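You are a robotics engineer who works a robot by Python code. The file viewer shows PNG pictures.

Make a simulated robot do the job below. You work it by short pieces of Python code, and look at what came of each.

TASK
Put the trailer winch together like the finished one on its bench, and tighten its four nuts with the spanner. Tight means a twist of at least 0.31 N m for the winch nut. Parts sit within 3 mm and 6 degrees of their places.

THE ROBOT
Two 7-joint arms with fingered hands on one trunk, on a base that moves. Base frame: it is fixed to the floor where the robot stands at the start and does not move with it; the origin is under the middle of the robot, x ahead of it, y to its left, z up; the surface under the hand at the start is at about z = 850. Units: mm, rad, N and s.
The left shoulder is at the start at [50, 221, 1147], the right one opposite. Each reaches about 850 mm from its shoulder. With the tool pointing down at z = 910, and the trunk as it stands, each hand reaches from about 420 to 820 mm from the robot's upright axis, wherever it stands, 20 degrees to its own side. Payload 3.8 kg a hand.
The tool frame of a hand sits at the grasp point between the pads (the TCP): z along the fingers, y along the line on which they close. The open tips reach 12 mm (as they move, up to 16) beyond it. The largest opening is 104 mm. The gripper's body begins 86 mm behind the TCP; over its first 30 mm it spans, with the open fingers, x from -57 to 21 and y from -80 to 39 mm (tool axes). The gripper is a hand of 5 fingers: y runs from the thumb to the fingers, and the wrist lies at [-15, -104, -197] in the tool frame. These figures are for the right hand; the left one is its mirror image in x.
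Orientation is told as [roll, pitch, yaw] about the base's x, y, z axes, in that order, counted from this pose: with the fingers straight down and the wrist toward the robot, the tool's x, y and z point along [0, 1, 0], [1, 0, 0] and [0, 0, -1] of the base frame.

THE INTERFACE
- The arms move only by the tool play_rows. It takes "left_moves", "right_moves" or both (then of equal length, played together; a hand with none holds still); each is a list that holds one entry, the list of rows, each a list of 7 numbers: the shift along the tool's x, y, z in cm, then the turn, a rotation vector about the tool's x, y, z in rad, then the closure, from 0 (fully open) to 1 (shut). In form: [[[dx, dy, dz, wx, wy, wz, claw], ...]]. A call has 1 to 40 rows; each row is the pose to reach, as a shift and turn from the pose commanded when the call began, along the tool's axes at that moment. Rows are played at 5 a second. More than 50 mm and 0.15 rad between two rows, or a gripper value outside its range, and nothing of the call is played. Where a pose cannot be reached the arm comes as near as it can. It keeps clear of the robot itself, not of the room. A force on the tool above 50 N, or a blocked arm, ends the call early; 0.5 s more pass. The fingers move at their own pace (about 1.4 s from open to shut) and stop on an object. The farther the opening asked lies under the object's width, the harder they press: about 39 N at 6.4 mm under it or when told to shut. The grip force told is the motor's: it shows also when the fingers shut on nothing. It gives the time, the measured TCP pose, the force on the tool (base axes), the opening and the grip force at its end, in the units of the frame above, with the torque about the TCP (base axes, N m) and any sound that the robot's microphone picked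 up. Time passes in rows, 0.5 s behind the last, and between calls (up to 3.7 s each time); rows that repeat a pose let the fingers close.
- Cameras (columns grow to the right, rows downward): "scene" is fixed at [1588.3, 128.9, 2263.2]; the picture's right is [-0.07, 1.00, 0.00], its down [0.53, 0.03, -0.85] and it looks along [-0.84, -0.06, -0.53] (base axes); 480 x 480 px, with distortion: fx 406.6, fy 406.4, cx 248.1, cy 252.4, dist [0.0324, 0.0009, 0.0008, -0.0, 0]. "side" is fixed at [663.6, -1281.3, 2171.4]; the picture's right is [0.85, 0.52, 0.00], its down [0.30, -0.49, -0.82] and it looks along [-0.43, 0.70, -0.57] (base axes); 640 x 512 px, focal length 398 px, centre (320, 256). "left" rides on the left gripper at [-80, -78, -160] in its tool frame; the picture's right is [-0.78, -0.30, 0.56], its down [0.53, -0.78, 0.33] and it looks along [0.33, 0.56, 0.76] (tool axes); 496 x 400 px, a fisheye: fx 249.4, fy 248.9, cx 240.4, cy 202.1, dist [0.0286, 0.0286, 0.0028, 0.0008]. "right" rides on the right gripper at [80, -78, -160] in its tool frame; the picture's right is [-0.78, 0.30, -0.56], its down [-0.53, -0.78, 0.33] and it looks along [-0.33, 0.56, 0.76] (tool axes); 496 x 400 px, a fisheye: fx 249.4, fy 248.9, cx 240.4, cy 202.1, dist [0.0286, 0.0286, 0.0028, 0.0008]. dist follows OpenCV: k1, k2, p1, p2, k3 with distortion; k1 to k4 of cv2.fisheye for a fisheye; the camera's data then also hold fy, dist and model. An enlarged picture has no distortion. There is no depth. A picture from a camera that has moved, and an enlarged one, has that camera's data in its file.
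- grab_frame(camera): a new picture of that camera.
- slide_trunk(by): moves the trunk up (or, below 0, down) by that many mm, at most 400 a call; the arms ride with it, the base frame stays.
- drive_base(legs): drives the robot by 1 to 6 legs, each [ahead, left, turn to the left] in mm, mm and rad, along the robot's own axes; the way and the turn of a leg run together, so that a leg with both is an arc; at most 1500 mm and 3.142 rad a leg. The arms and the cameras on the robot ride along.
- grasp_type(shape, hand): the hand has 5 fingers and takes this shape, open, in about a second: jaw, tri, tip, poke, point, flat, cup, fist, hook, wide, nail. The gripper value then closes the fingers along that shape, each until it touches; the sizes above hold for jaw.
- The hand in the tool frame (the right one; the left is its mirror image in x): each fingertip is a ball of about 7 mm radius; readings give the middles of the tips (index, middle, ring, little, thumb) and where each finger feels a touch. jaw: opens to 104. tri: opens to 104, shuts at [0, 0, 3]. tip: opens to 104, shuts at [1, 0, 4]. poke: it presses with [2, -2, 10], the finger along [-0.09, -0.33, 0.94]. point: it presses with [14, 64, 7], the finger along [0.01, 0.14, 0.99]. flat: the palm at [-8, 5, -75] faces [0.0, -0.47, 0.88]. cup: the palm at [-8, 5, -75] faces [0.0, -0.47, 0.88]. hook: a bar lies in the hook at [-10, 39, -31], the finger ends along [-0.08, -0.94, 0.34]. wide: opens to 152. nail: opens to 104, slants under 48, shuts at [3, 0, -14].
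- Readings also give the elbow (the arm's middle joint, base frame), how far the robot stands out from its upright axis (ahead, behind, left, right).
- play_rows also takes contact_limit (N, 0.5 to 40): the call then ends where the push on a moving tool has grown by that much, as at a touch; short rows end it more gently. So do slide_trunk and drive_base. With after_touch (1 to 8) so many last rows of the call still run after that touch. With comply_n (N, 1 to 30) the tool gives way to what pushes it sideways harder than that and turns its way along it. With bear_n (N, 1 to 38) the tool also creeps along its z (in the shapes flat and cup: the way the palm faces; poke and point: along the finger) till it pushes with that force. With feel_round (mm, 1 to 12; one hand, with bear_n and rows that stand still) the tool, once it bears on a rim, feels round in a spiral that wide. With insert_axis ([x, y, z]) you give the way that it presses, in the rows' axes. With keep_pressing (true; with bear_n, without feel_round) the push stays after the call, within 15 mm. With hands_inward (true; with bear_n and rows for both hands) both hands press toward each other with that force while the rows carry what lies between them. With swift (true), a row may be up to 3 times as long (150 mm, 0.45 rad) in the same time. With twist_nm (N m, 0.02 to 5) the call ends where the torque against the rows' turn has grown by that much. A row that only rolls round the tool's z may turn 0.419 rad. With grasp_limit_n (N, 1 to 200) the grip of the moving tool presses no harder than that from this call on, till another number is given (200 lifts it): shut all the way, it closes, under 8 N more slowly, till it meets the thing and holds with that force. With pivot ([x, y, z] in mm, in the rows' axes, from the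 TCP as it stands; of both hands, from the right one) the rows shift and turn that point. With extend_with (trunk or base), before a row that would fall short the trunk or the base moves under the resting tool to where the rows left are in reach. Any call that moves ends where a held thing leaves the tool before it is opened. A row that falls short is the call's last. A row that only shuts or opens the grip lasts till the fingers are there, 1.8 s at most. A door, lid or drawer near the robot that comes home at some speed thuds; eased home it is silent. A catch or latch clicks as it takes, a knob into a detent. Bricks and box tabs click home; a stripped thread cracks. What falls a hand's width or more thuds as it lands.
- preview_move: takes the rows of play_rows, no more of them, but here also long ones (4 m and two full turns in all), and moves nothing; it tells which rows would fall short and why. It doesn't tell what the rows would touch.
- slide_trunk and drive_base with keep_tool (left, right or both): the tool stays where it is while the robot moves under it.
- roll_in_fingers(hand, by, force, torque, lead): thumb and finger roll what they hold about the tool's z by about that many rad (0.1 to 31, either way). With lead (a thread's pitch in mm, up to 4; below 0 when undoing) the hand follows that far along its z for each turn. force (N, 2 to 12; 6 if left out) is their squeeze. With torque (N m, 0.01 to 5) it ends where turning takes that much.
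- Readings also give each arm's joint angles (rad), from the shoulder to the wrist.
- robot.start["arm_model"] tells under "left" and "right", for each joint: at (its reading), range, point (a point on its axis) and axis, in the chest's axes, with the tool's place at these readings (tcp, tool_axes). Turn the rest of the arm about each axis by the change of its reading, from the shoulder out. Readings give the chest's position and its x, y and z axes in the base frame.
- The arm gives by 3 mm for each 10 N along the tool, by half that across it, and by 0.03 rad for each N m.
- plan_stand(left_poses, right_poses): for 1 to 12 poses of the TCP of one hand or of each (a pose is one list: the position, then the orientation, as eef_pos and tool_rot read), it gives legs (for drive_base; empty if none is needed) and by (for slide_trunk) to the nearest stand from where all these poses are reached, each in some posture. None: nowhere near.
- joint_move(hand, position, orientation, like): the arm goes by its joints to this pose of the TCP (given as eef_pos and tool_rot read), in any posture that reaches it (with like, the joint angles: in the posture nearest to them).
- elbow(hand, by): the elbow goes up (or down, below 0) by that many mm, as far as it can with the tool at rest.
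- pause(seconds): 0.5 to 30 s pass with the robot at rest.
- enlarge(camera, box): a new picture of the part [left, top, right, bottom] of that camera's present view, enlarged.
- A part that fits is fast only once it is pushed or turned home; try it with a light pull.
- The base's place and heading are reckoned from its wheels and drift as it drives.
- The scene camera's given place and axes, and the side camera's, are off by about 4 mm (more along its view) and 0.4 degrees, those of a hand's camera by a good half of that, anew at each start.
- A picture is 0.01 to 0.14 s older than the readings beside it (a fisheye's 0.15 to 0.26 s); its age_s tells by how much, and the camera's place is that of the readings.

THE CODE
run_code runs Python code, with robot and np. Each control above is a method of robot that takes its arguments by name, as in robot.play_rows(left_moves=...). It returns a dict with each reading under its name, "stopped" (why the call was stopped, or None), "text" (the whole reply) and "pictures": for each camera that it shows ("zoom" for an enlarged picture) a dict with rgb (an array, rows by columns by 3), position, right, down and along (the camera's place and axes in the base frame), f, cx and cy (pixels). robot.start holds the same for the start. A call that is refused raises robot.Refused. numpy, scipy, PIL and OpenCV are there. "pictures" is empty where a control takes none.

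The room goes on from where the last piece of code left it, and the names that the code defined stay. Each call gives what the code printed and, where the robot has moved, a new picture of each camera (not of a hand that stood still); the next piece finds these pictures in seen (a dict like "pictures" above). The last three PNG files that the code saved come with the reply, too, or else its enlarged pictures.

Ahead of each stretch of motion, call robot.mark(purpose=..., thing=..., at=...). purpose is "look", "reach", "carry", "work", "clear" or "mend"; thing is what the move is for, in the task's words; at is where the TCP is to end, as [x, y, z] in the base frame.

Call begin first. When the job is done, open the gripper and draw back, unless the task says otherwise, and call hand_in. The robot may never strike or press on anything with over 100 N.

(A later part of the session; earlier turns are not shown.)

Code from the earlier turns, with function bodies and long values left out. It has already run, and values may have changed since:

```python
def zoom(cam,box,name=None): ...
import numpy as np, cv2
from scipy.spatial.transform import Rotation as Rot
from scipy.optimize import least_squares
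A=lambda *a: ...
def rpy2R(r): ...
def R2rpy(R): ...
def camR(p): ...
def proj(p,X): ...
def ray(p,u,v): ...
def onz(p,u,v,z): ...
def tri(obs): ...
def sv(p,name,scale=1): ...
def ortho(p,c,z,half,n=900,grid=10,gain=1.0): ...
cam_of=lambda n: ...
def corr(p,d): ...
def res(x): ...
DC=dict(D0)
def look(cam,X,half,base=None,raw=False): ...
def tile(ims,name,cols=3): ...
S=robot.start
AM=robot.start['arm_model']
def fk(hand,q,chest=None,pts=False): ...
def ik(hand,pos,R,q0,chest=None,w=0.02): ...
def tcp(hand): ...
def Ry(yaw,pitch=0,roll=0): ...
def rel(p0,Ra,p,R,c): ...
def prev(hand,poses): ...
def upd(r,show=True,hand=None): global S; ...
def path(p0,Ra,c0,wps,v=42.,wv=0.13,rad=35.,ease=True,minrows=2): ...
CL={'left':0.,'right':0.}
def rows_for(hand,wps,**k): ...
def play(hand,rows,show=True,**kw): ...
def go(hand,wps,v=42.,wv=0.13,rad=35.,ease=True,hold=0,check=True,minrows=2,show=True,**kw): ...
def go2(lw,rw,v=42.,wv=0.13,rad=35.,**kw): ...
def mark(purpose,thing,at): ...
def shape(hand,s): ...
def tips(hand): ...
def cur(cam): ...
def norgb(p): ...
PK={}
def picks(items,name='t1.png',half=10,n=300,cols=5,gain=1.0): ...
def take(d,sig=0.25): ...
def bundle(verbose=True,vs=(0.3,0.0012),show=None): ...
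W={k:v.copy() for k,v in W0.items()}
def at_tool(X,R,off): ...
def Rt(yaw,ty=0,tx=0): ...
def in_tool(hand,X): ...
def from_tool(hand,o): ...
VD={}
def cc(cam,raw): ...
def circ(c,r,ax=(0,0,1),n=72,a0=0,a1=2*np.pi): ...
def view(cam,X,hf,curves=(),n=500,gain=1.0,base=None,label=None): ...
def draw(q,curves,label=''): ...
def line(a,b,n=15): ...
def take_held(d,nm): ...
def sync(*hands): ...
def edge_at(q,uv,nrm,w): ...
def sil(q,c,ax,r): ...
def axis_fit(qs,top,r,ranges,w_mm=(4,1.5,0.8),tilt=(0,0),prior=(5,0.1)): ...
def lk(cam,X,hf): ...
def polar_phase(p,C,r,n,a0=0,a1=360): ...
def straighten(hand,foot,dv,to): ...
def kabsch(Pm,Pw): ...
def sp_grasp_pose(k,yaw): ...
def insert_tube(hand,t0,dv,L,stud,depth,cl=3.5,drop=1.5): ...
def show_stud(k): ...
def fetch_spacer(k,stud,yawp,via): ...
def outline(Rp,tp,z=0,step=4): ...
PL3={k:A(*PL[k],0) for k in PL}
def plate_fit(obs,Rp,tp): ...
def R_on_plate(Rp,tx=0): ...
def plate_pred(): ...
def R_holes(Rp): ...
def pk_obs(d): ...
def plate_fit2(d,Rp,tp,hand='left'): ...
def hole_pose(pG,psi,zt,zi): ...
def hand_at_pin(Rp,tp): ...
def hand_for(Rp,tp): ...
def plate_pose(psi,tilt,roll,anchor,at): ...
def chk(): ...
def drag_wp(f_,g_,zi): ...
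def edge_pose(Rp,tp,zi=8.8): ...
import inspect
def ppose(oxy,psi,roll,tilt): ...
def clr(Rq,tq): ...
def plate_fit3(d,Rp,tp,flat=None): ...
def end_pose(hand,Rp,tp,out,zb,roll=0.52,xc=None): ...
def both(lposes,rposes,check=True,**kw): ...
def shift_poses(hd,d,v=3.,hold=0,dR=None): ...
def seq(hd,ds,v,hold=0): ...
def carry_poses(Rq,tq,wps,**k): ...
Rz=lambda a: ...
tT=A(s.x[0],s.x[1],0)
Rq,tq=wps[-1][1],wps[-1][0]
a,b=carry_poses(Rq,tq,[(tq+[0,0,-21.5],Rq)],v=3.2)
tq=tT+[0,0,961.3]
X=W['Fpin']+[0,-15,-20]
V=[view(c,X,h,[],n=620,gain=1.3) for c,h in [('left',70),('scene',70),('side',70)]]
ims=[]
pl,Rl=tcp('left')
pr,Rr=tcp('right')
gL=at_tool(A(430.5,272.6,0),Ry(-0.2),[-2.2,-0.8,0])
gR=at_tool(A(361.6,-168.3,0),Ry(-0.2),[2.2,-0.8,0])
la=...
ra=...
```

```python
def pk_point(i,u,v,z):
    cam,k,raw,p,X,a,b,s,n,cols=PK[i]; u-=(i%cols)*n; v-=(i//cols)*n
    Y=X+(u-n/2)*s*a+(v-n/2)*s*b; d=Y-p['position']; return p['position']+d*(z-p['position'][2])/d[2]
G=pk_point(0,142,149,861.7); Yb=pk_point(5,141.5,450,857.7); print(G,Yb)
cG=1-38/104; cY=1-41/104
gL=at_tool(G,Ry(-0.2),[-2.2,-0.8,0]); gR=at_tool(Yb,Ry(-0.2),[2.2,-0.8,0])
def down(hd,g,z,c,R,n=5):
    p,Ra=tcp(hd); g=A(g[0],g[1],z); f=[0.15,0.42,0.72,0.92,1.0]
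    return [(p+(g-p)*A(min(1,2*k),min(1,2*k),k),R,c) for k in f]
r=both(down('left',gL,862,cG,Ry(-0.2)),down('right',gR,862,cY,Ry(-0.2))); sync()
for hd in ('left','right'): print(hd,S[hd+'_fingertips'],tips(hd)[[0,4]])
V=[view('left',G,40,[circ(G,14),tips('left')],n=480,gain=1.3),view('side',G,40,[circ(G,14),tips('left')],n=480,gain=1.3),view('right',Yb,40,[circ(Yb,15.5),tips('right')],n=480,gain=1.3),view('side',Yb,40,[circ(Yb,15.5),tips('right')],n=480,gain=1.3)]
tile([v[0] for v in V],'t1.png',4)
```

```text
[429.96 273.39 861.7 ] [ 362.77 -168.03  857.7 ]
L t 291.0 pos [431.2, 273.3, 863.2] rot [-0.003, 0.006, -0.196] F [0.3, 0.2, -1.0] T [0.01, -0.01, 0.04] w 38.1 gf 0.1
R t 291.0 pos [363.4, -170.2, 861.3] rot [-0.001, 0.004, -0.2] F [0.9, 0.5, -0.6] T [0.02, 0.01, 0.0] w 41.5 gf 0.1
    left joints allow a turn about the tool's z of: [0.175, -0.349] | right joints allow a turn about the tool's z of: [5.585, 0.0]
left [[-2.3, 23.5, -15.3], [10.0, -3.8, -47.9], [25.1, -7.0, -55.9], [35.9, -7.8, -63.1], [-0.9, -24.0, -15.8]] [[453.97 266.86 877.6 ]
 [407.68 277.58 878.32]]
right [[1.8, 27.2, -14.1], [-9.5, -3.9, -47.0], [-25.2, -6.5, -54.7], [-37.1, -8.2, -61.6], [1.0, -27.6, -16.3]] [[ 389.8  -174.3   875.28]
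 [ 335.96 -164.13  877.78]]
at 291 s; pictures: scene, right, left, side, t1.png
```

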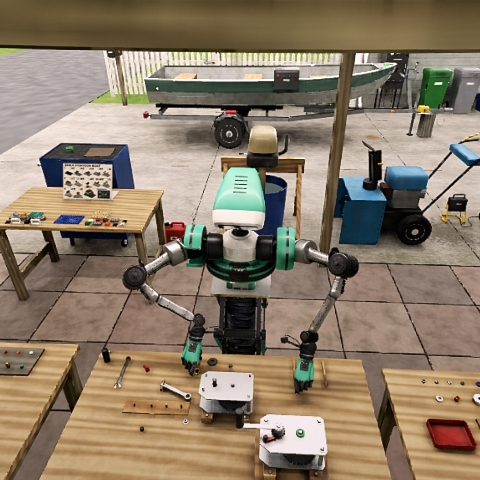

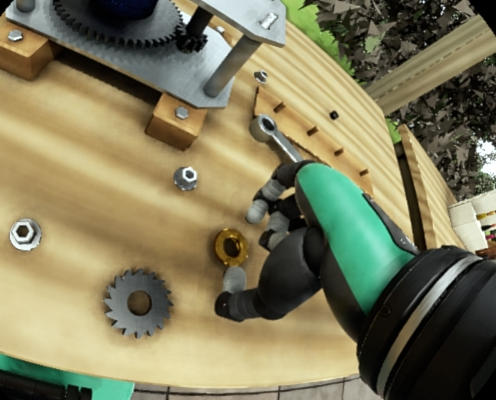

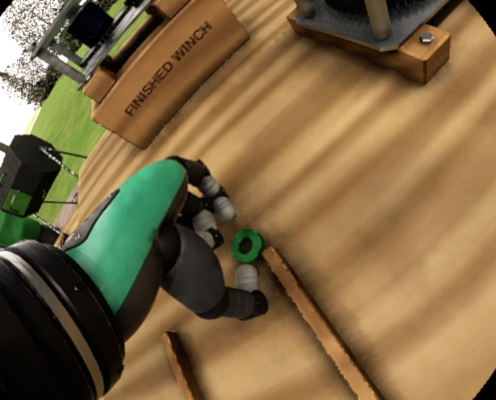

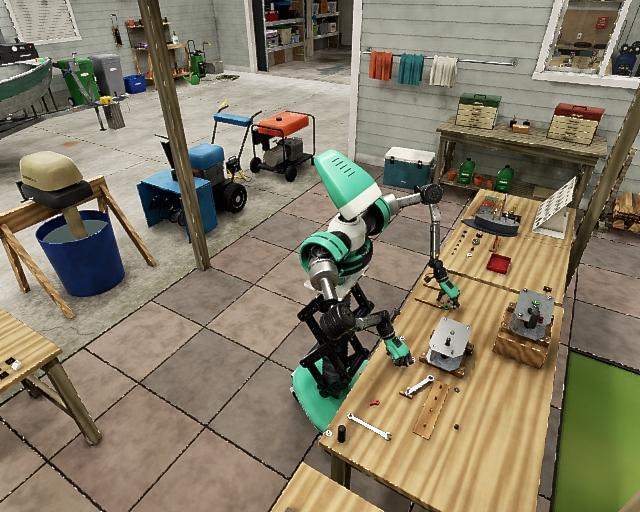

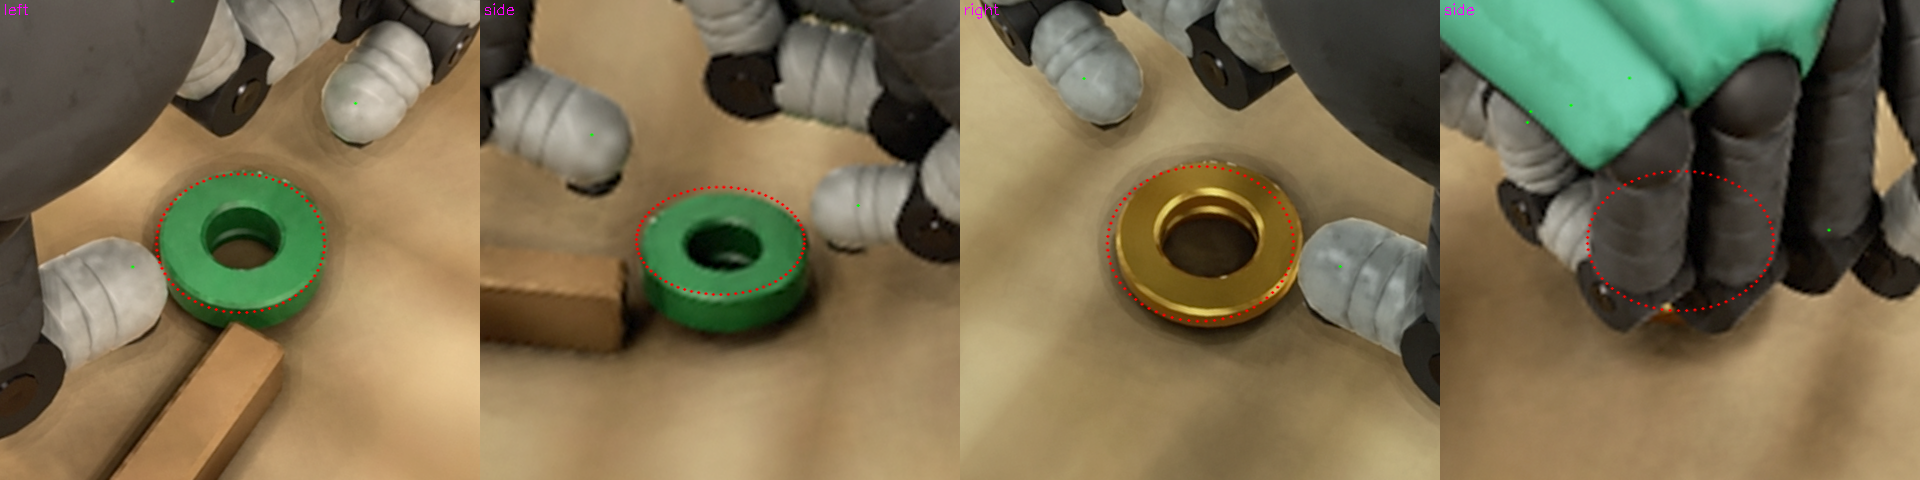

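```python
a=shift_poses('left',[-0.8,1.2,-18.4],5); b=shift_poses('right',[-0.3,0.2,-18.8],5)
r=both(a,b,contact_limit=4); sync()
for hd in ('left','right'): print(hd,tips(hd)[[0,4]].round(1).tolist())
pl,Rl=tcp('left'); pr,Rr=tcp('right')
a=[(pl,Rl,1-17/104)]*4; b=[(pr,Rr,1-20/104)]*4
r=both(a,b,grasp_limit_n=6); sync()
for hd in ('left','right'): print(hd,tips(hd)[[0,4]].round(1).tolist(),S[hd+'_fingertips'][0],S[hd+'_fingertips'][4])
V=[view('left',G,30,[circ(G,14),tips('left')],n=480,gain=1.3),view('side',G,30,[circ(G,14),tips('left')],n=480,gain=1.3),view('right',Yb,30,[circ(Yb,15.5),tips('right')],n=480,gain=1.3),view('scene',Yb,30,[circ(Yb,15.5),tips('right')],n=480,gain=1.3)]
tile([v[0] for v in V],'t1.png',4)
```

```text
L t 293.0 pos [429.1, 274.2, 843.4] rot [-0.003, 0.006, -0.196] F [0.4, 0.9, 0.4] T [0.0, -0.03, 0.0] w 38.1 gf 0.1
R t 293.0 pos [363.7, -170.0, 844.1] rot [-0.001, 0.004, -0.2] F [-1.0, 0.4, 1.0] T [0.0, 0.0, 0.02] w 41.0 gf 0.0
STOPPED: stopped in row 6 (right hand): the force on the tool changed by as much as was asked; the commanded pose now lies on the row's line, as far along as the tool got
    right_touch: [[5.0, 24.6, -7.4], -, -, -, -] | left joints allow a turn about the tool's z of: [0.175, 0.0] | right joints allow a turn about the tool's z of: [5.061, 0.0] | stopped in row 6 (right hand): the force on the tool changed by as much as was asked; the commanded pose now lies on the row's line, as far along as the tool got
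left [[454.6, 267.6, 858.2], [404.2, 278.7, 858.4]]
right [[390.7, -173.8, 858.2], [335.6, -162.8, 859.5]]
L t 295.0 pos [429.1, 274.2, 843.6] rot [-0.003, 0.006, -0.196] F [-0.1, 1.0, 0.5] T [0.01, 0.01, 0.0] w 22.7 gf 5.8
R t 295.0 pos [362.9, -170.2, 843.5] rot [-0.001, 0.004, -0.2] F [0.1, 0.4, 1.6] T [-0.03, 0.01, 0.0] w 26.1 gf 6.1
    left_mean force: [-0.2, 0.06, 0.15] | left_touch: [[-0.8, 14.3, -15.0], -, -, -, [-0.7, -14.1, -15.2]] | right_mean force: [0.27, -0.01, 1.0] | right_touch: [[1.2, 15.9, -13.9], -, -, -, [2.7, -15.4, -13.4]] | left joints allow a turn about the tool's z of: [0.175, 0.0] | right joints allow a turn about the tool's z of: [5.061, 0.0]
left [[448.8, 269.1, 858.1], [409.1, 276.8, 858.9]] [-1.7, 19.7, -14.4] [-1.9, -20.8, -15.0]
right [[383.5, -171.4, 857.5], [343.2, -163.8, 858.9]] [2.9, 20.3, -14.2] [2.3, -20.7, -15.4]
at 295 s; pictures: scene, right, left, side, t1.png
```

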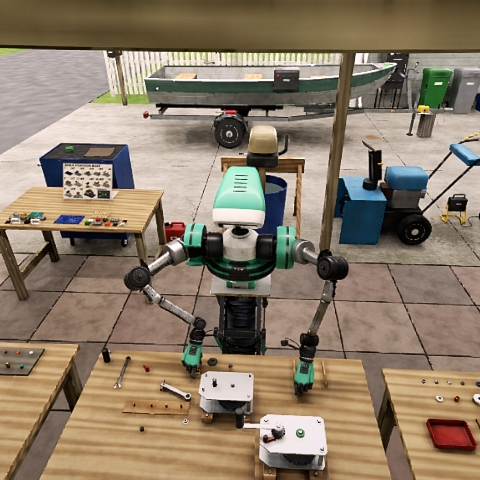

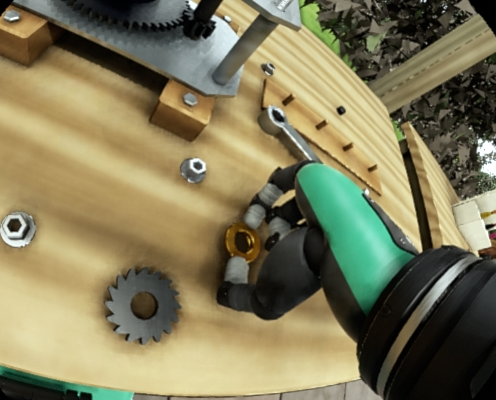

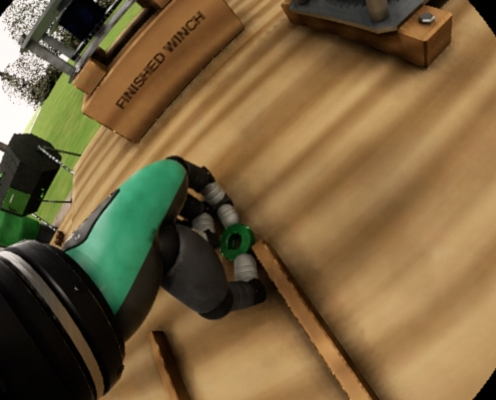

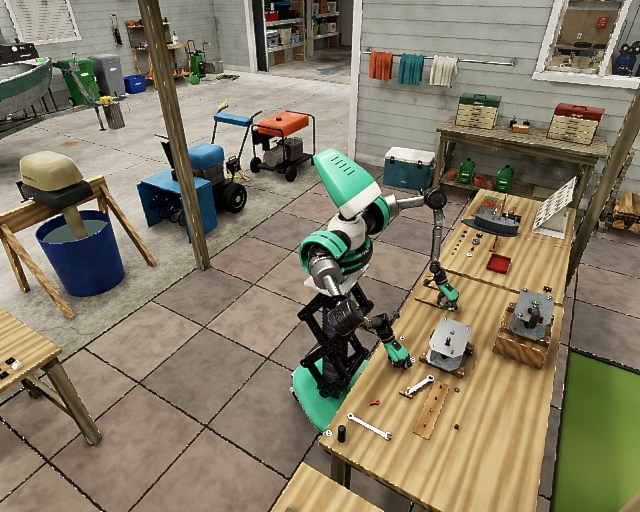

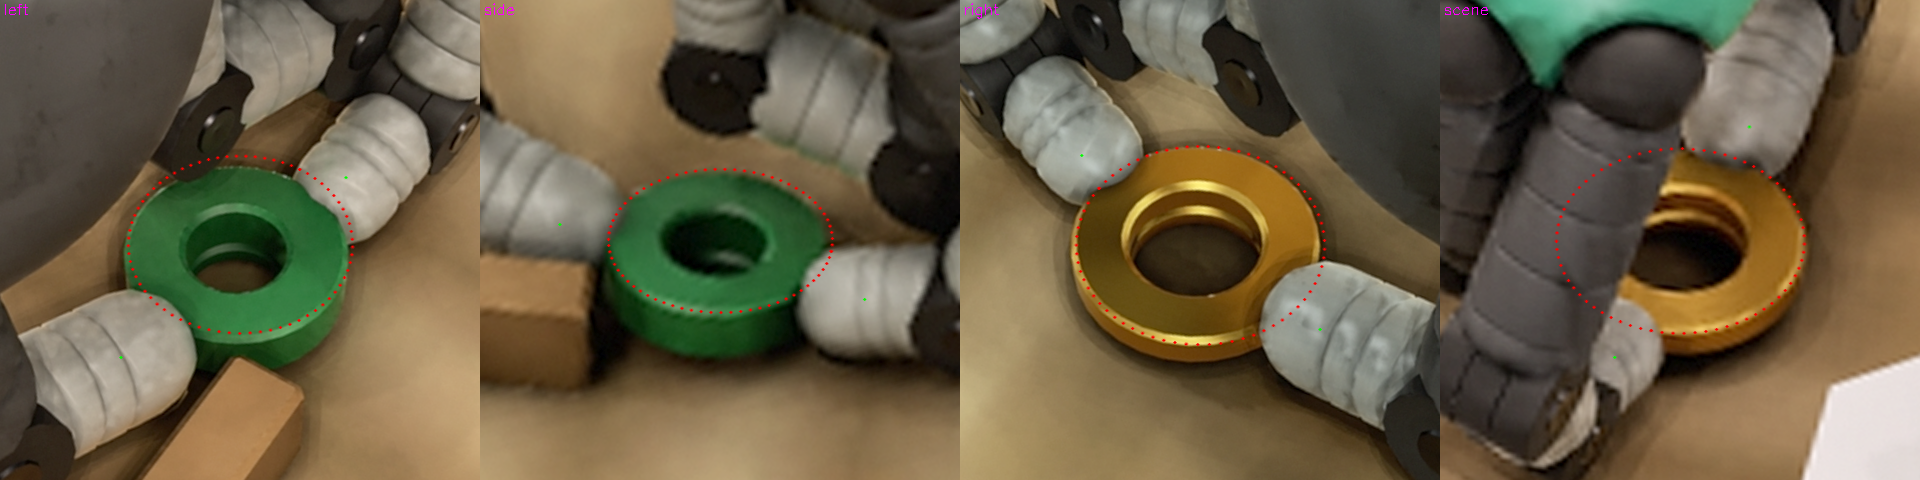

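```python
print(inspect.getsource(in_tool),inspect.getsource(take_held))
p,R=tcp('left'); oG=R.T@(A(429.3,273.0,861.7)-p); print(oG)
tg=at_tool(A(518.1,5.5,989),Ry(-0.2),oG)
mark('carry','green bush',tg-[0,0,19])
r=go('left',[(p+[0,0,30],R,None),(A(455,190,985),Ry(-0.2),None),(tg+[0,15,14],Ry(-0.2),None),(tg,Ry(-0.2),None)],v=32,rad=[20,50,12]); sync('left')
p,R=tcp('left'); W['hGb']=p+R@oG
V=[view(c,W['hGb']+[0,0,-9],26,[circ(W['hGb'],14),circ(W['hGb'],6.3),circ(W['axle'],4.6),circ(W['hGb']-[0,0,8],14)],n=560,gain=1.3) for c in ('left','scene','side')]
tile([v[0] for v in V],'t1.png',3)
```

```text
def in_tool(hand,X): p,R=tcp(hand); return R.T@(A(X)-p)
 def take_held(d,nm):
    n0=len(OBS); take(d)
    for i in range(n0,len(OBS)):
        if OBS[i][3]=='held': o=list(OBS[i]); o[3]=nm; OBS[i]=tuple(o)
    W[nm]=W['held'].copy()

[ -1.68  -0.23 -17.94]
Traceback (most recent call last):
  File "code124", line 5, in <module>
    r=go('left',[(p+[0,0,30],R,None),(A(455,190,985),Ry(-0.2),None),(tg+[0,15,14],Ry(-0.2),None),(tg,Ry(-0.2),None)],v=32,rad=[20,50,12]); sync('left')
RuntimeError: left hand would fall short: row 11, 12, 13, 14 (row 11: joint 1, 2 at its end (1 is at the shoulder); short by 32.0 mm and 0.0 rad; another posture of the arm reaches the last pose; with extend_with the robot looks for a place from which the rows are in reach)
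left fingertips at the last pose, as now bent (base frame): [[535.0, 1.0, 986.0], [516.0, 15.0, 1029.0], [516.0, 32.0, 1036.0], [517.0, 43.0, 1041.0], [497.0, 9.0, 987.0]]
at 295 s; pictures: scene, side
```

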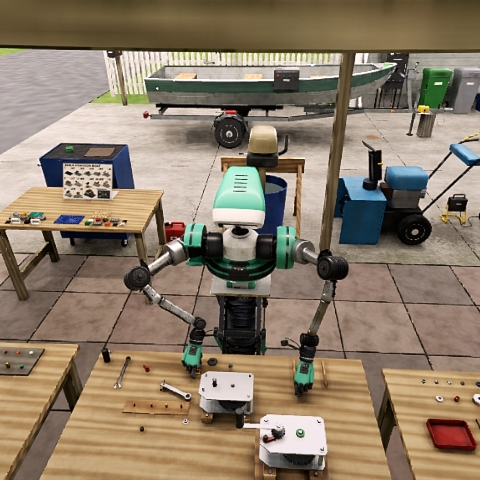

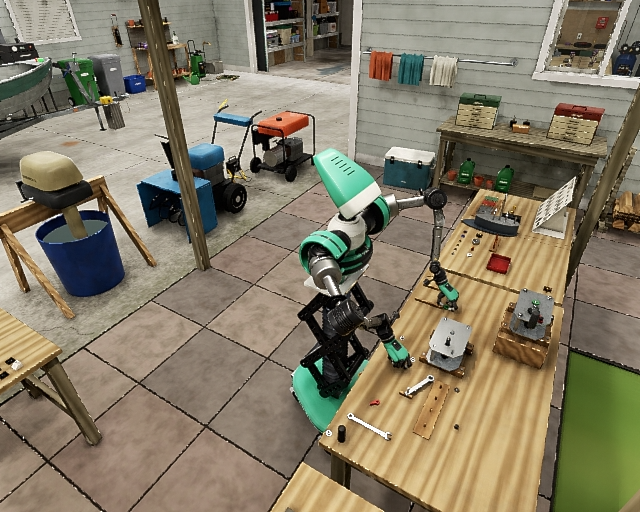

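```python
print(S['left_joint angles'],S['left_elbow'],AM['left']['range']); print(S['right_joint angles'],S['right_elbow'])
p,R=tcp('left')
for yaw in (-0.2,0.0,0.2,-0.5):
  for via in ([455,190,985],[480,180,975]):
    tg=at_tool(A(518.1,5.5,989),Ry(yaw),oG)
    for v in (32,20):
        rows=rows_for('left',[(p+[0,0,30],R,None),(A(via),Ry((yaw-0.2)/2),None),(tg+[0,15,14],Ry(yaw),None),(tg,Ry(yaw),None)],v=v,rad=[20,50,12])
        print(yaw,via,v,len(rows),robot.preview_move(left_moves=[rows])['text'].split('\n')[0][:150])
```

```text
[-1.176, 2.555, 0.108, 1.888, -0.297, -0.483, 2.646] [255.8, 379.1, 1357.7] [[-1.15192, 2.96706], [-0.40143, 2.56563], [-2.56563, 2.56563], [0.03491, 2.51327], [-2.86234, 2.86234], [-2.00713, 2.00713], [-3.00197, 3.00197]]
[1.506, 0.796, -2.361, 2.128, -2.862, 1.168, -1.014] [234.0, -414.7, 1251.9]
-0.2 [455, 190, 985] 32 14 left hand would fall short: row 11, 12, 13, 14 (row 11: joint 1, 2 at its end (1 is at the shoulder); short by 32.0 mm and 0.0 rad; another posture of
-0.2 [455, 190, 985] 20 21 left hand would fall short: row 16, 17, 18, 19, 20, 21 (row 16: joint 1, 2 at its end (1 is at the shoulder); short by 15.0 mm and 0.0 rad; another po
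-0.2 [480, 180, 975] 32 14 left hand would fall short: row 10, 11, 12, 13, 14 (row 10: joint 1, 2 at its end (1 is at the shoulder); short by 10.0 mm and 0.0 rad; another postur
-0.2 [480, 180, 975] 20 20 left hand would fall short: row 15, 16, 17, 18, 19, 20 (row 15: joint 1, 2 at its end (1 is at the shoulder); short by 19.0 mm and 0.0 rad; another po
0.0 [455, 190, 985] 32 14 left hand would fall short: row 10, 11, 12, 13, 14 (row 10: joint 1, 2 at its end (1 is at the shoulder); short by 15.0 mm and 0.0 rad; another postur
0.0 [455, 190, 985] 20 21 left hand would fall short: row 15, 16, 17, 18, 19, 20, 21 (row 15: joint 1, 2 at its end (1 is at the shoulder); short by 8.0 mm and 0.0 rad; another
0.0 [480, 180, 975] 32 14 left hand would fall short: row 10, 11, 12, 13, 14 (row 10: joint 1, 2 at its end (1 is at the shoulder); short by 21.0 mm and 0.017 rad; another post
0.0 [480, 180, 975] 20 20 left hand would fall short: row 14, 15, 16, 17, 18, 19, 20 (row 14: joint 1, 2 at its end (1 is at the shoulder); short by 11.0 mm and 0.0 rad; anothe
0.2 [455, 190, 985] 32 14 left hand would fall short: row 10, 11, 12, 13, 14 (row 10: joint 1, 2 at its end (1 is at the shoulder); short by 27.0 mm and 0.035 rad; another post
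0.2 [455, 190, 985] 20 21 left hand would fall short: row 15, 16, 17, 18, 19, 20, 21 (row 15: joint 1, 2 at its end (1 is at the shoulder); short by 20.0 mm and 0.017 rad; anot
0.2 [480, 180, 975] 32 14 left hand would fall short: row 9, 10, 11, 12, 13, 14 (row 9: joint 1, 2 at its end (1 is at the shoulder); short by 5.0 mm and 0.0 rad; another postu
0.2 [480, 180, 975] 20 20 left hand would fall short: row 13, 14, 15, 16, 17, 18, 19, 20 (row 13: joint 1, 2 at its end (1 is at the shoulder); short by 3.0 mm and 0.0 rad; ano
-0.5 [455, 190, 985] 32 14 left hand would fall short: row 11, 12, 13, 14 (row 11: joint 1, 2 at its end (1 is at the shoulder); short by 18.0 mm and 0.017 rad; another posture 
-0.5 [455, 190, 985] 20 21 left hand would fall short: row 17, 18, 19, 20, 21 (row 17: joint 1, 2 at its end (1 is at the shoulder); short by 20.0 mm and 0.017 rad; another post
-0.5 [480, 180, 975] 32 14 left hand would fall short: row 11, 12, 13, 14 (row 11: joint 1, 2 at its end (1 is at the shoulder); short by 25.0 mm and 0.017 rad; another posture 
-0.5 [480, 180, 975] 20 20 left hand would fall short: row 15, 16, 17, 18, 19, 20 (row 15: joint 1, 2 at its end (1 is at the shoulder); short by 4.0 mm and 0.0 rad; another pos
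at 295 s; pictures: scene, side
```

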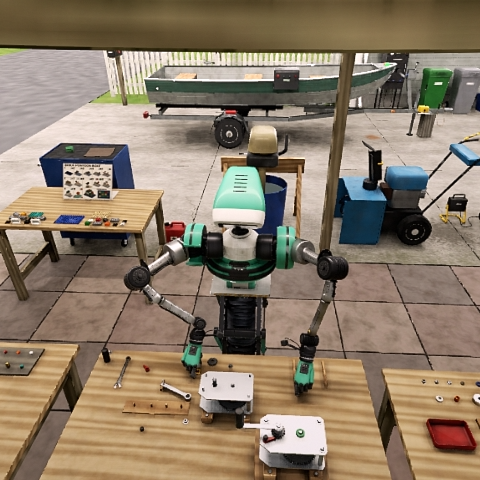

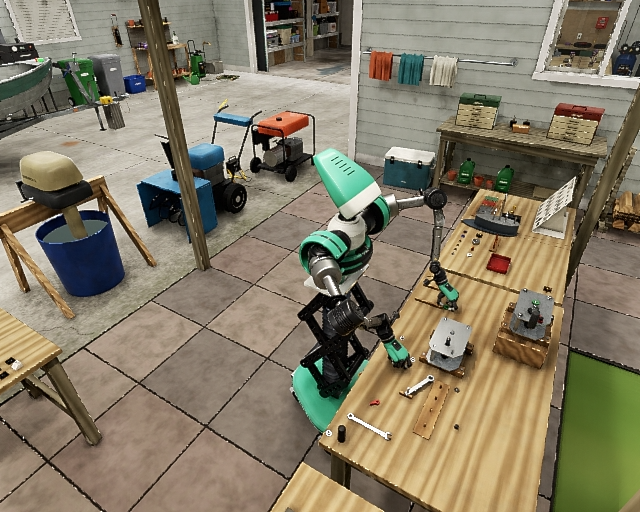

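```python
q0=ik('left',p+[0,0,70],R,A(S['left_joint angles']))[0]; print('q0',q0)
for tgt,yaw in [(A(500,90,1020),-0.2),(A(517,6,1030),-0.2),(A(450,230,1000),-0.1),(A(470,170,1020),0.1)]:
    for seed in ([0.5,0.8,-0.9,1.8,1.0,-0.9,1.2],[0.9,1.0,-1.5,1.9,1.8,-0.7,1.6]):
        q1,e,er,m=ik('left',tgt,Ry(yaw),A(seed))
        P=[fk('left',q0+(q1-q0)*t,pts=True) for t in np.linspace(0,1,7)]
        print(tgt,q1,round(e,1),'margin',m.min().round(2)); print('   ',[tuple(x[0].round(0).astype(int)) for x in P],[round(float(np.degrees(np.arccos(-x[1][2,2]))),0) for x in P])
```

```text
q0 [-0.96  2.23  0.22  2.04  0.27 -0.42  1.83]
[ 500.   90. 1020.] [ 1.15  0.77 -1.29  1.92  0.74 -1.25  0.97] 0.0 margin 0.59
    [(np.int64(430), np.int64(275), np.int64(914)), (np.int64(452), np.int64(405), np.int64(962)), (np.int64(440), np.int64(460), np.int64(966)), (np.int64(443), np.int64(430), np.int64(943)), (np.int64(470), np.int64(332), np.int64(935)), (np.int64(497), np.int64(205), np.int64(965)), (np.int64(500), np.int64(90), np.int64(1020))] [1.0, 9.0, 10.0, 6.0, 7.0, 8.0, 0.0]
[ 500.   90. 1020.] [ 1.23  0.78 -1.38  1.92  0.77 -1.21  1.01] 0.0 margin 0.59
    [(np.int64(430), np.int64(275), np.int64(914)), (np.int64(451), np.int64(406), np.int64(962)), (np.int64(439), np.int64(460), np.int64(966)), (np.int64(443), np.int64(426), np.int64(942)), (np.int64(471), np.int64(325), np.int64(936)), (np.int64(497), np.int64(198), np.int64(967)), (np.int64(500), np.int64(90), np.int64(1020))] [1.0, 9.0, 9.0, 6.0, 9.0, 9.0, 0.0]
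[ 517.    6. 1030.] [ 1.34  0.51 -1.48  1.74  0.78 -1.26  1.11] 0.0 margin 0.75
    [(np.int64(430), np.int64(275), np.int64(914)), (np.int64(453), np.int64(424), np.int64(961)), (np.int64(439), np.int64(474), np.int64(949)), (np.int64(454), np.int64(414), np.int64(912)), (np.int64(496), np.int64(276), np.int64(912)), (np.int64(523), np.int64(121), np.int64(962)), (np.int64(517), np.int64(6), np.int64(1030))] [1.0, 9.0, 9.0, 10.0, 15.0, 14.0, 0.0]
[ 517.    6. 1030.] [ 1.38  0.52 -1.52  1.74  0.8  -1.24  1.13] 0.0 margin 0.77
    [(np.int64(430), np.int64(275), np.int64(914)), (np.int64(453), np.int64(425), np.int64(961)), (np.int64(439), np.int64(473), np.int64(948)), (np.int64(455), np.int64(410), np.int64(912)), (np.int64(497), np.int64(270), np.int64(913)), (np.int64(522), np.int64(117), np.int64(963)), (np.int64(517), np.int64(6), np.int64(1030))] [1.0, 9.0, 9.0, 10.0, 16.0, 15.0, 0.0]
[ 450.  230. 1000.] [ 0.82  1.22 -1.04  2.15  0.76 -1.09  0.9 ] 0.0 margin 0.36
    [(np.int64(430), np.int64(275), np.int64(914)), (np.int64(446), np.int64(371), np.int64(958)), (np.int64(438), np.int64(425), np.int64(979)), (np.int64(428), np.int64(429), np.int64(978)), (np.int64(431), np.int64(388), np.int64(972)), (np.int64(442), np.int64(315), np.int64(977)), (np.int64(450), np.int64(230), np.int64(1000))] [1.0, 8.0, 11.0, 9.0, 5.0, 2.0, 0.0]
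[ 450.  230. 1000.] [ 1.02  1.25 -1.26  2.15  0.78 -1.05  0.95] 0.0 margin 0.36
    [(np.int64(430), np.int64(275), np.int64(914)), (np.int64(445), np.int64(378), np.int64(961)), (np.int64(434), np.int64(434), np.int64(981)), (np.int64(424), np.int64(435), np.int64(978)), (np.int64(428), np.int64(388), np.int64(971)), (np.int64(442), np.int64(312), np.int64(977)), (np.int64(450), np.int64(230), np.int64(1000))] [1.0, 8.0, 11.0, 8.0, 4.0, 2.0, 0.0]
[ 470.  170. 1020.] [ 1.26  1.   -1.44  2.1   0.72 -1.31  1.29] 0.0 margin 0.41
    [(np.int64(430), np.int64(275), np.int64(914)), (np.int64(447), np.int64(397), np.int64(965)), (np.int64(433), np.int64(452), np.int64(978)), (np.int64(429), np.int64(432), np.int64(964)), (np.int64(446), np.int64(355), np.int64(958)), (np.int64(465), np.int64(255), np.int64(979)), (np.int64(470), np.int64(170), np.int64(1020))] [1.0, 9.0, 10.0, 7.0, 7.0, 7.0, 0.0]
[ 470.  170. 1020.] [ 1.3   1.01 -1.49  2.1   0.73 -1.3   1.31] 0.0 margin 0.41
    [(np.int64(430), np.int64(275), np.int64(914)), (np.int64(447), np.int64(399), np.int64(965)), (np.int64(432), np.int64(453), np.int64(978)), (np.int64(429), np.int64(431), np.int64(964)), (np.int64(446), np.int64(352), np.int64(958)), (np.int64(465), np.int64(251), np.int64(979)), (np.int64(470), np.int64(170), np.int64(1020))] [1.0, 9.0, 10.0, 7.0, 8.0, 8.0, 0.0]
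at 295 s; pictures: none, as the robot has not moved
```

```python
p,R=tcp('left'); tg=at_tool(A(518.1,5.5,989),Ry(-0.2),oG)
mark('carry','green bush',tg-[0,0,19])
r=go('left',[(p+[0,0,25],R,None),(p+[0,12,75],R,None)],v=26,rad=15)
mid=A(480,150,1005)
q1=ik('left',mid,Ry(-0.2),A([0.7,0.95,-0.95,2.0,0.8,-1.1,0.9]))[0]; print(q1)
r=robot.joint_move(hand='left',position=[float(v) for v in mid],orientation=[0,0,-0.2],like=[float(v) for v in q1]); upd(r,hand='left'); print(S['left_joint angles'],S['left_elbow'])
sync('left')
r=go('left',[(tg+[0,10,16],Ry(-0.2),None),(tg,Ry(-0.2),None)],v=32,rad=12); sync('left')
p,R=tcp('left'); W['hGb']=p+R@oG
V=[view(c,W['hGb']+[0,0,-9],26,[circ(W['hGb'],14),circ(W['hGb'],6.3),circ(W['axle'],4.6),circ(W['hGb']-[0,0,8],14)],n=560,gain=1.3) for c in ('left','scene','side')]
tile([v[0] for v in V],'t1.png',3)
```

```text
L t 296.5 pos [428.4, 287.4, 920.5] rot [-0.002, 0.0, -0.201] F [0.1, -0.7, 0.1] T [-0.03, 0.0, 0.01] w 22.5 gf 5.7
    left_touch: [[-1.6, 13.4, -14.1], -, -, -, [-1.1, -13.4, -15.4]] | right_touch: [[1.6, 15.0, -14.0], -, -, -, [3.2, -15.4, -14.2]] | left joints allow a turn about the tool's z of: [1.745, -1.396]
[ 1.07  0.98 -1.24  2.04  0.77 -1.16  0.91]
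Traceback (most recent call last):
  File "code127", line 6, in <module>
    r=robot.joint_move(hand='left',position=[float(v) for v in mid],orientation=[0,0,-0.2],like=[float(v) for v in q1]); upd(r,hand='left'); print(S['left_joint angles'],S['left_elbow'])
Refused: it found no way there; nothing moved
at 296 s; pictures: scene, left, side
```

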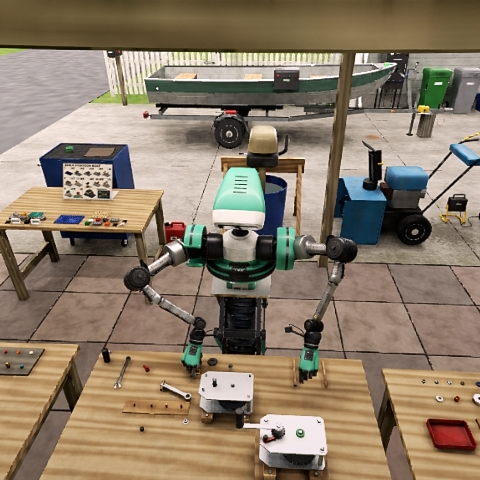

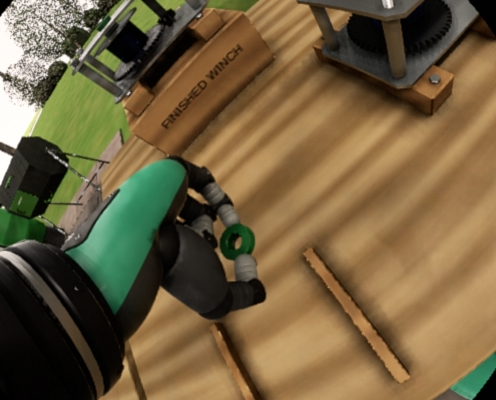

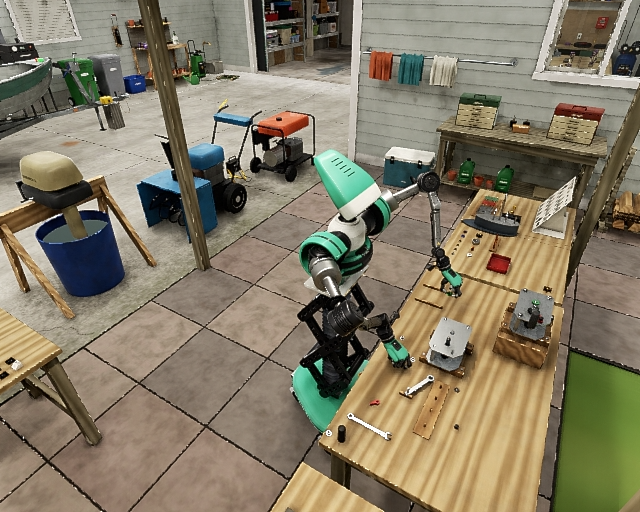

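```python
q0=A(S['left_joint angles']); print(q0,S['left_elbow']); p,R=tcp('left')
def segd(x,a,b): t=np.clip((x-a)@(b-a)/((b-a)@(b-a)),0,1); return np.linalg.norm(x-a-t*(b-a))
for tgt,yaw in [(A(480,150,1005),-0.2),(A(450,230,1000),-0.2),(A(440,290,990),-0.2),(A(420,250,980),-0.2),(A(400,200,990),-0.2),(A(420,330,980),-0.2)]:
    for seed in ([0.3,1.0,-0.6,2.0,0.6,-1.1,0.8],[0.9,1.0,-1.5,1.9,1.8,-0.7,1.6]):
        q1,e,er,m=ik('left',tgt,Ry(yaw),A(seed),w=0.15)
        P=np.array([fk('left',q0+(q1-q0)*t)[0] for t in np.linspace(0,1,21)])
        print(tgt,q1,round(e,1),'swing',round(max(segd(x,p,tgt) for x in P)),'zmin',P[:,2].min().round(),'ymax',P[:,1].max().round())
# self-motion at the present pose
q=q0.copy()
for i in range(12):
    Pj=fk('left',q,pts=True)[2]; print(q,Pj[3].round())
    J=np.array([np.r_[(fk('left',q+1e-4*e_)[0]-fk('left',q)[0])/100,Rot.from_matrix(fk('left',q+1e-4*e_)[1]@fk('left',q)[1].T).as_rotvec()]/1e-4 for e_ in np.eye(7)]).T
    n_=np.linalg.svd(J)[2][-1]
    if fk('left',q+0.01*n_,pts=True)[2][3][2]>Pj[3][2]: n_=-n_
    q=q+0.3*n_
```

```text
[-0.84  2.41  0.03  2.06 -0.05 -0.36  2.3 ] [200.6, 413.1, 1408.1]
[ 480.  150. 1005.] [ 0.64  0.8  -0.74  2.04  0.63 -1.35  0.68] 0.0 swing 185 zmin 921.0 ymax 457.0
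[ 480.  150. 1005.] [ 1.32  1.01 -1.53  2.04  0.82 -1.07  1.01] 0.0 swing 207 zmin 921.0 ymax 480.0
[ 450.  230. 1000.] [ 0.42  1.1  -0.56  2.15  0.78 -1.17  0.62] 0.0 swing 162 zmin 921.0 ymax 430.0
[ 450.  230. 1000.] [ 1.19  1.29 -1.42  2.15  0.87 -0.95  0.85] 0.0 swing 206 zmin 921.0 ymax 475.0
[440. 290. 990.] [ 0.28  1.33 -0.48  2.13  0.93 -0.94  0.57] 0.0 swing 133 zmin 921.0 ymax 423.0
[440. 290. 990.] [ 1.1   1.45 -1.37  2.13  0.96 -0.81  0.69] 0.0 swing 197 zmin 921.0 ymax 485.0
[420. 250. 980.] [ 0.27  1.26 -0.52  2.22  0.78 -1.02  0.69] 0.0 swing 134 zmin 921.0 ymax 406.0
[420. 250. 980.] [ 1.08  1.4  -1.4   2.22  0.81 -0.87  0.87] 0.0 swing 194 zmin 921.0 ymax 466.0
[400. 200. 990.] [ 0.32  1.14 -0.58  2.33  0.66 -1.2   0.78] 0.0 swing 122 zmin 921.0 ymax 396.0
[400. 200. 990.] [ 1.12  1.32 -1.43  2.33  0.71 -1.02  1.02] 0.0 swing 177 zmin 921.0 ymax 448.0
[420. 330. 980.] [-0.24  1.16  0.1   2.13  0.95 -1.01  0.32] 0.0 swing 69 zmin 921.0 ymax 392.0
[420. 330. 980.] [ 1.02  1.57 -1.35  2.13  1.02 -0.69  0.59] 0.0 swing 162 zmin 921.0 ymax 490.0
[-0.84  2.41  0.03  2.06 -0.05 -0.36  2.3 ] [ 203.  415. 1408.]
[-0.84  2.32  0.07  2.06  0.11 -0.36  2.07] [ 190.  433. 1396.]
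[-0.85  2.23  0.12  2.06  0.27 -0.37  1.84] [ 177.  449. 1383.]
[-0.87  2.14  0.18  2.06  0.42 -0.39  1.61] [ 162.  464. 1367.]
[-0.91  2.04  0.27  2.06  0.57 -0.43  1.38] [ 146.  478. 1349.]
[-0.97  1.93  0.38  2.06  0.68 -0.48  1.17] [ 127.  491. 1327.]
[-1.09  1.83  0.54  2.06  0.76 -0.55  1.  ] [ 108.  500. 1305.]
[-1.26  1.76  0.75  2.06  0.8  -0.6   0.9 ] [  94.  505. 1289.]
[-1.45  1.72  0.96  2.06  0.81 -0.63  0.84] [  85.  507. 1278.]
[-1.65  1.7   1.18  2.06  0.82 -0.65  0.8 ] [  80.  507. 1271.]
[-1.86  1.69  1.4   2.06  0.82 -0.67  0.77] [  75.  508. 1265.]
[-2.06  1.68  1.61  2.06  0.83 -0.69  0.75] [  72.  508. 1259.]
at 296 s; pictures: none, as the robot has not moved
```

```python
for mid,lk_ in [(A(480,150,1005),[0.55,0.75,-0.62,2.04,0.6,-1.4,0.6]),(A(450,230,1000),[0.35,1.08,-0.5,2.15,0.78,-1.2,0.6])]:
    try:
        r=robot.joint_move(hand='left',position=[float(v) for v in mid],orientation=[0,0,-0.2],like=lk_); upd(r,hand='left'); break
    except robot.Refused as e: print('refused',e)
print(S['left_joint angles'],S['left_elbow'])
sync('left')
r=go('left',[(tg+[0,10,18],Ry(-0.2),None),(tg,Ry(-0.2),None)],v=32,rad=12); sync('left')
p,R=tcp('left'); W['hGb']=p+R@oG
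V=[view(c,W['hGb']+[0,0,-9],26,[circ(W['hGb'],14),circ(W['hGb'],6.3),circ(W['axle'],4.6),circ(W['hGb']-[0,0,8],14)],n=560,gain=1.3) for c in ('left','scene','side')]
tile([v[0] for v in V],'t1.png',3)
```

```text
refused it found no way there; nothing moved
L t 299.4 pos [450.2, 228.7, 1000.7] rot [0.002, 0.004, -0.202] F [-0.1, -0.1, -0.1] T [-0.02, -0.01, -0.01] w 22.1 gf 5.7
    left_touch: [[-2.3, 13.2, -13.9], -, -, -, [-1.3, -14.3, -15.5]] | right_touch: [[2.3, 15.3, -12.7], -, -, -, [2.4, -14.6, -13.4]]
[0.379, 1.047, -0.497, 2.145, 0.766, -1.21, 0.581] [95.2, 466.4, 1150.3]
L t 301.8 pos [518.2, 6.8, 971.2] rot [0.001, -0.002, -0.199] F [0.1, -1.1, 0.6] T [0.0, 0.01, 0.01] w 22.3 gf 6.6
    left_touch: [[-2.3, 13.6, -14.4], -, -, -, [-1.7, -13.8, -14.7]] | right_touch: [[2.1, 14.6, -15.3], -, -, -, [3.1, -14.9, -14.0]] | left joints allow a turn about the tool's z of: [2.269, -1.222]
at 302 s; pictures: scene, left, side, t1.png
```

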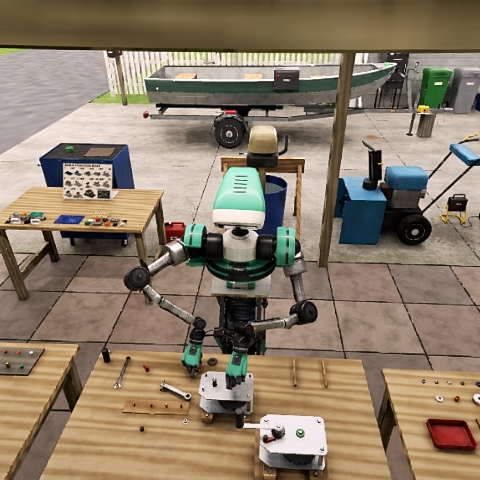

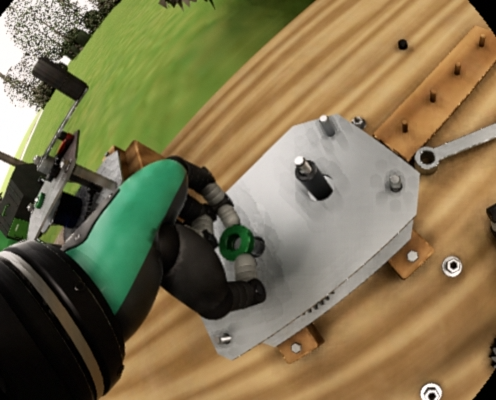

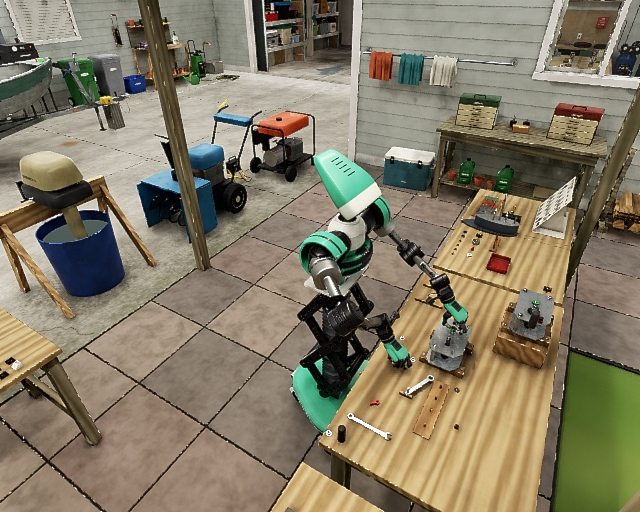

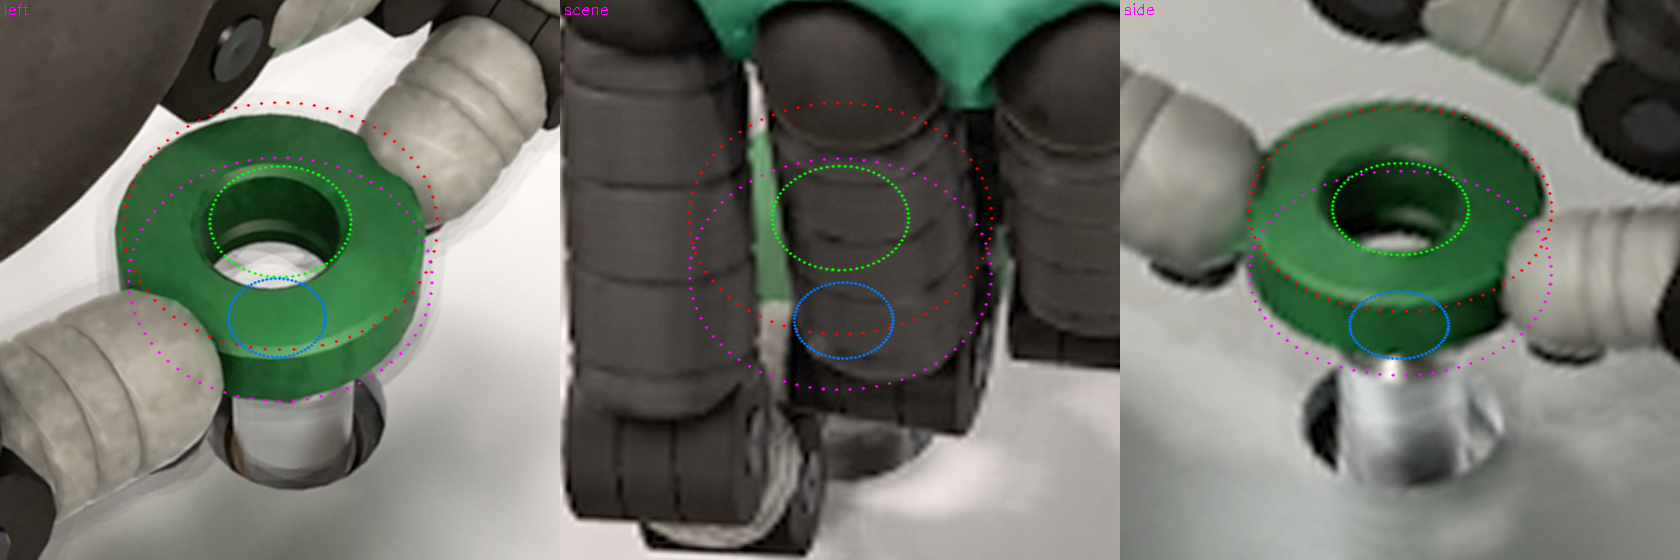

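```python
W['held']=W['hGb'].copy()
picks([('left','held',18),('side','held',18),('left','pin',8),('left','sNR',8),('left','sNL',8),('side','pin',8),('side','sNL',8),('side','sNR',8),('left','b1',10),('left','b2',10)],gain=1.3)
```

```text
at 302 s; pictures: t1.png
```

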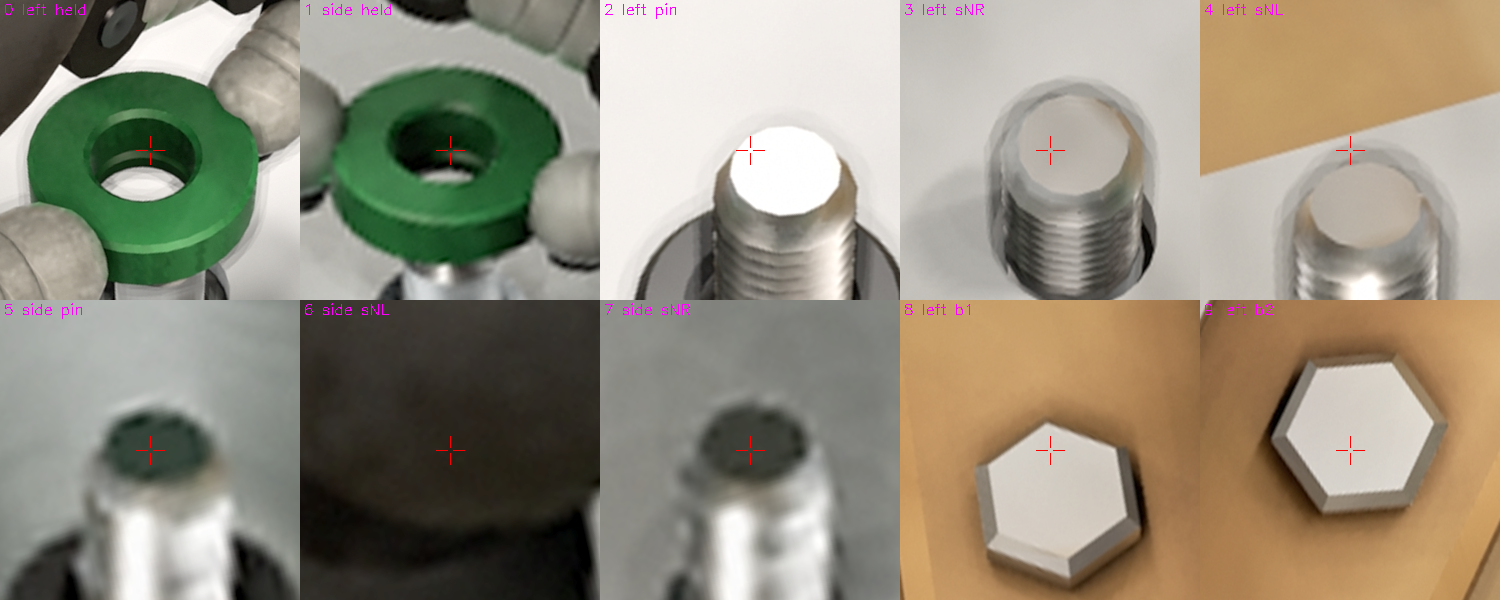

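```python
def locate(d,free=('held',),prior=5.0,zfix=None):
    """picks -> per-view correction of hand cameras from landmarks, and the free points"""
    O=[]
    for i,(uu,vv) in d.items():
        cam,k,raw,p,X,a,b,s,n,cols=PK[i]; uu-=(i%cols)*n; vv-=(i//cols)*n
        Y=X+(uu-n/2)*s*a+(vv-n/2)*s*b; O.append((cam,k,raw,proj(p,Y)[0]))
    sl={'left':slice(0,6),'right':slice(6,12)}; fr={k:slice(12+3*j,15+3*j) for j,k in enumerate(free)}
    def f(x):
        r=[]
        for cam,k,raw,uv in O:
            X=W[k]+(x[fr[k]] if k in fr else 0)
            q=corr(raw,DC[cam]+(x[sl[cam]] if cam in sl else 0))
            r+=list((proj(q,X)[0]-uv)*np.linalg.norm(X-q['position'])/q['f']/(0.2 if cam in sl else 0.35))
        pr=np.tile(A(prior,prior,zfix or prior),len(free))
        return np.r_[r,x[0:3]/1.2,x[3:6]/0.005,x[6:9]/1.2,x[9:12]/0.005,x[12:]/pr]
    s=least_squares(f,np.zeros(12+3*len(free)),loss='soft_l1',x_scale=[1,1,1,.01,.01,.01]*2+[1]*(3*len(free)))
    for hd in sl:
        raws=[o[2] for o in O if o[0]==hd]
        if raws: VD[(hd,tuple(np.round(raws[0]['position'],1)))]=s.x[sl[hd]]; print(hd,'view',s.x[sl[hd]][:3],s.x[sl[hd]][3:]*1000)
    print('res(sigma)',np.abs(s.fun[:2*len(O)]).reshape(-1,2).max(1).round(1))
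    for k in free: W[k]=W[k]+s.x[fr[k]]; print(k,W[k],'moved',s.x[fr[k]])
open('geo.py','a').write('\n'+inspect.getsource(locate)+inspect.getsource(pk_point))
locate({0:(143,155),1:(445,144),2:(785,171),3:(1074,145),4:(1365,205),5:(158,443),7:(753,440),8:(1057,490),9:(1359,428)})
H=W['held']
V=[view(c,H+[0,0,-9],26,[circ(H,13.3),circ(H,7),circ(W['axle'],4.6),circ(H-[0,0,8],14),circ(A(518.1,5.5,961.3),9.25)],n=560,gain=1.3) for c in ('left','side')]
tile([v[0] for v in V],'t1.png',3)
```

```text
left view [-2.5   0.36 -1.35] [ 1.28 -0.09 -0.62]
res(sigma) [1.3 4.7 0.4 0.2 0.7 1.6 1.5 0.3 0.2]
held [518.55   8.25 988.24] moved [ 0.32  3.08 -0.48]
at 302 s; pictures: t1.png
```

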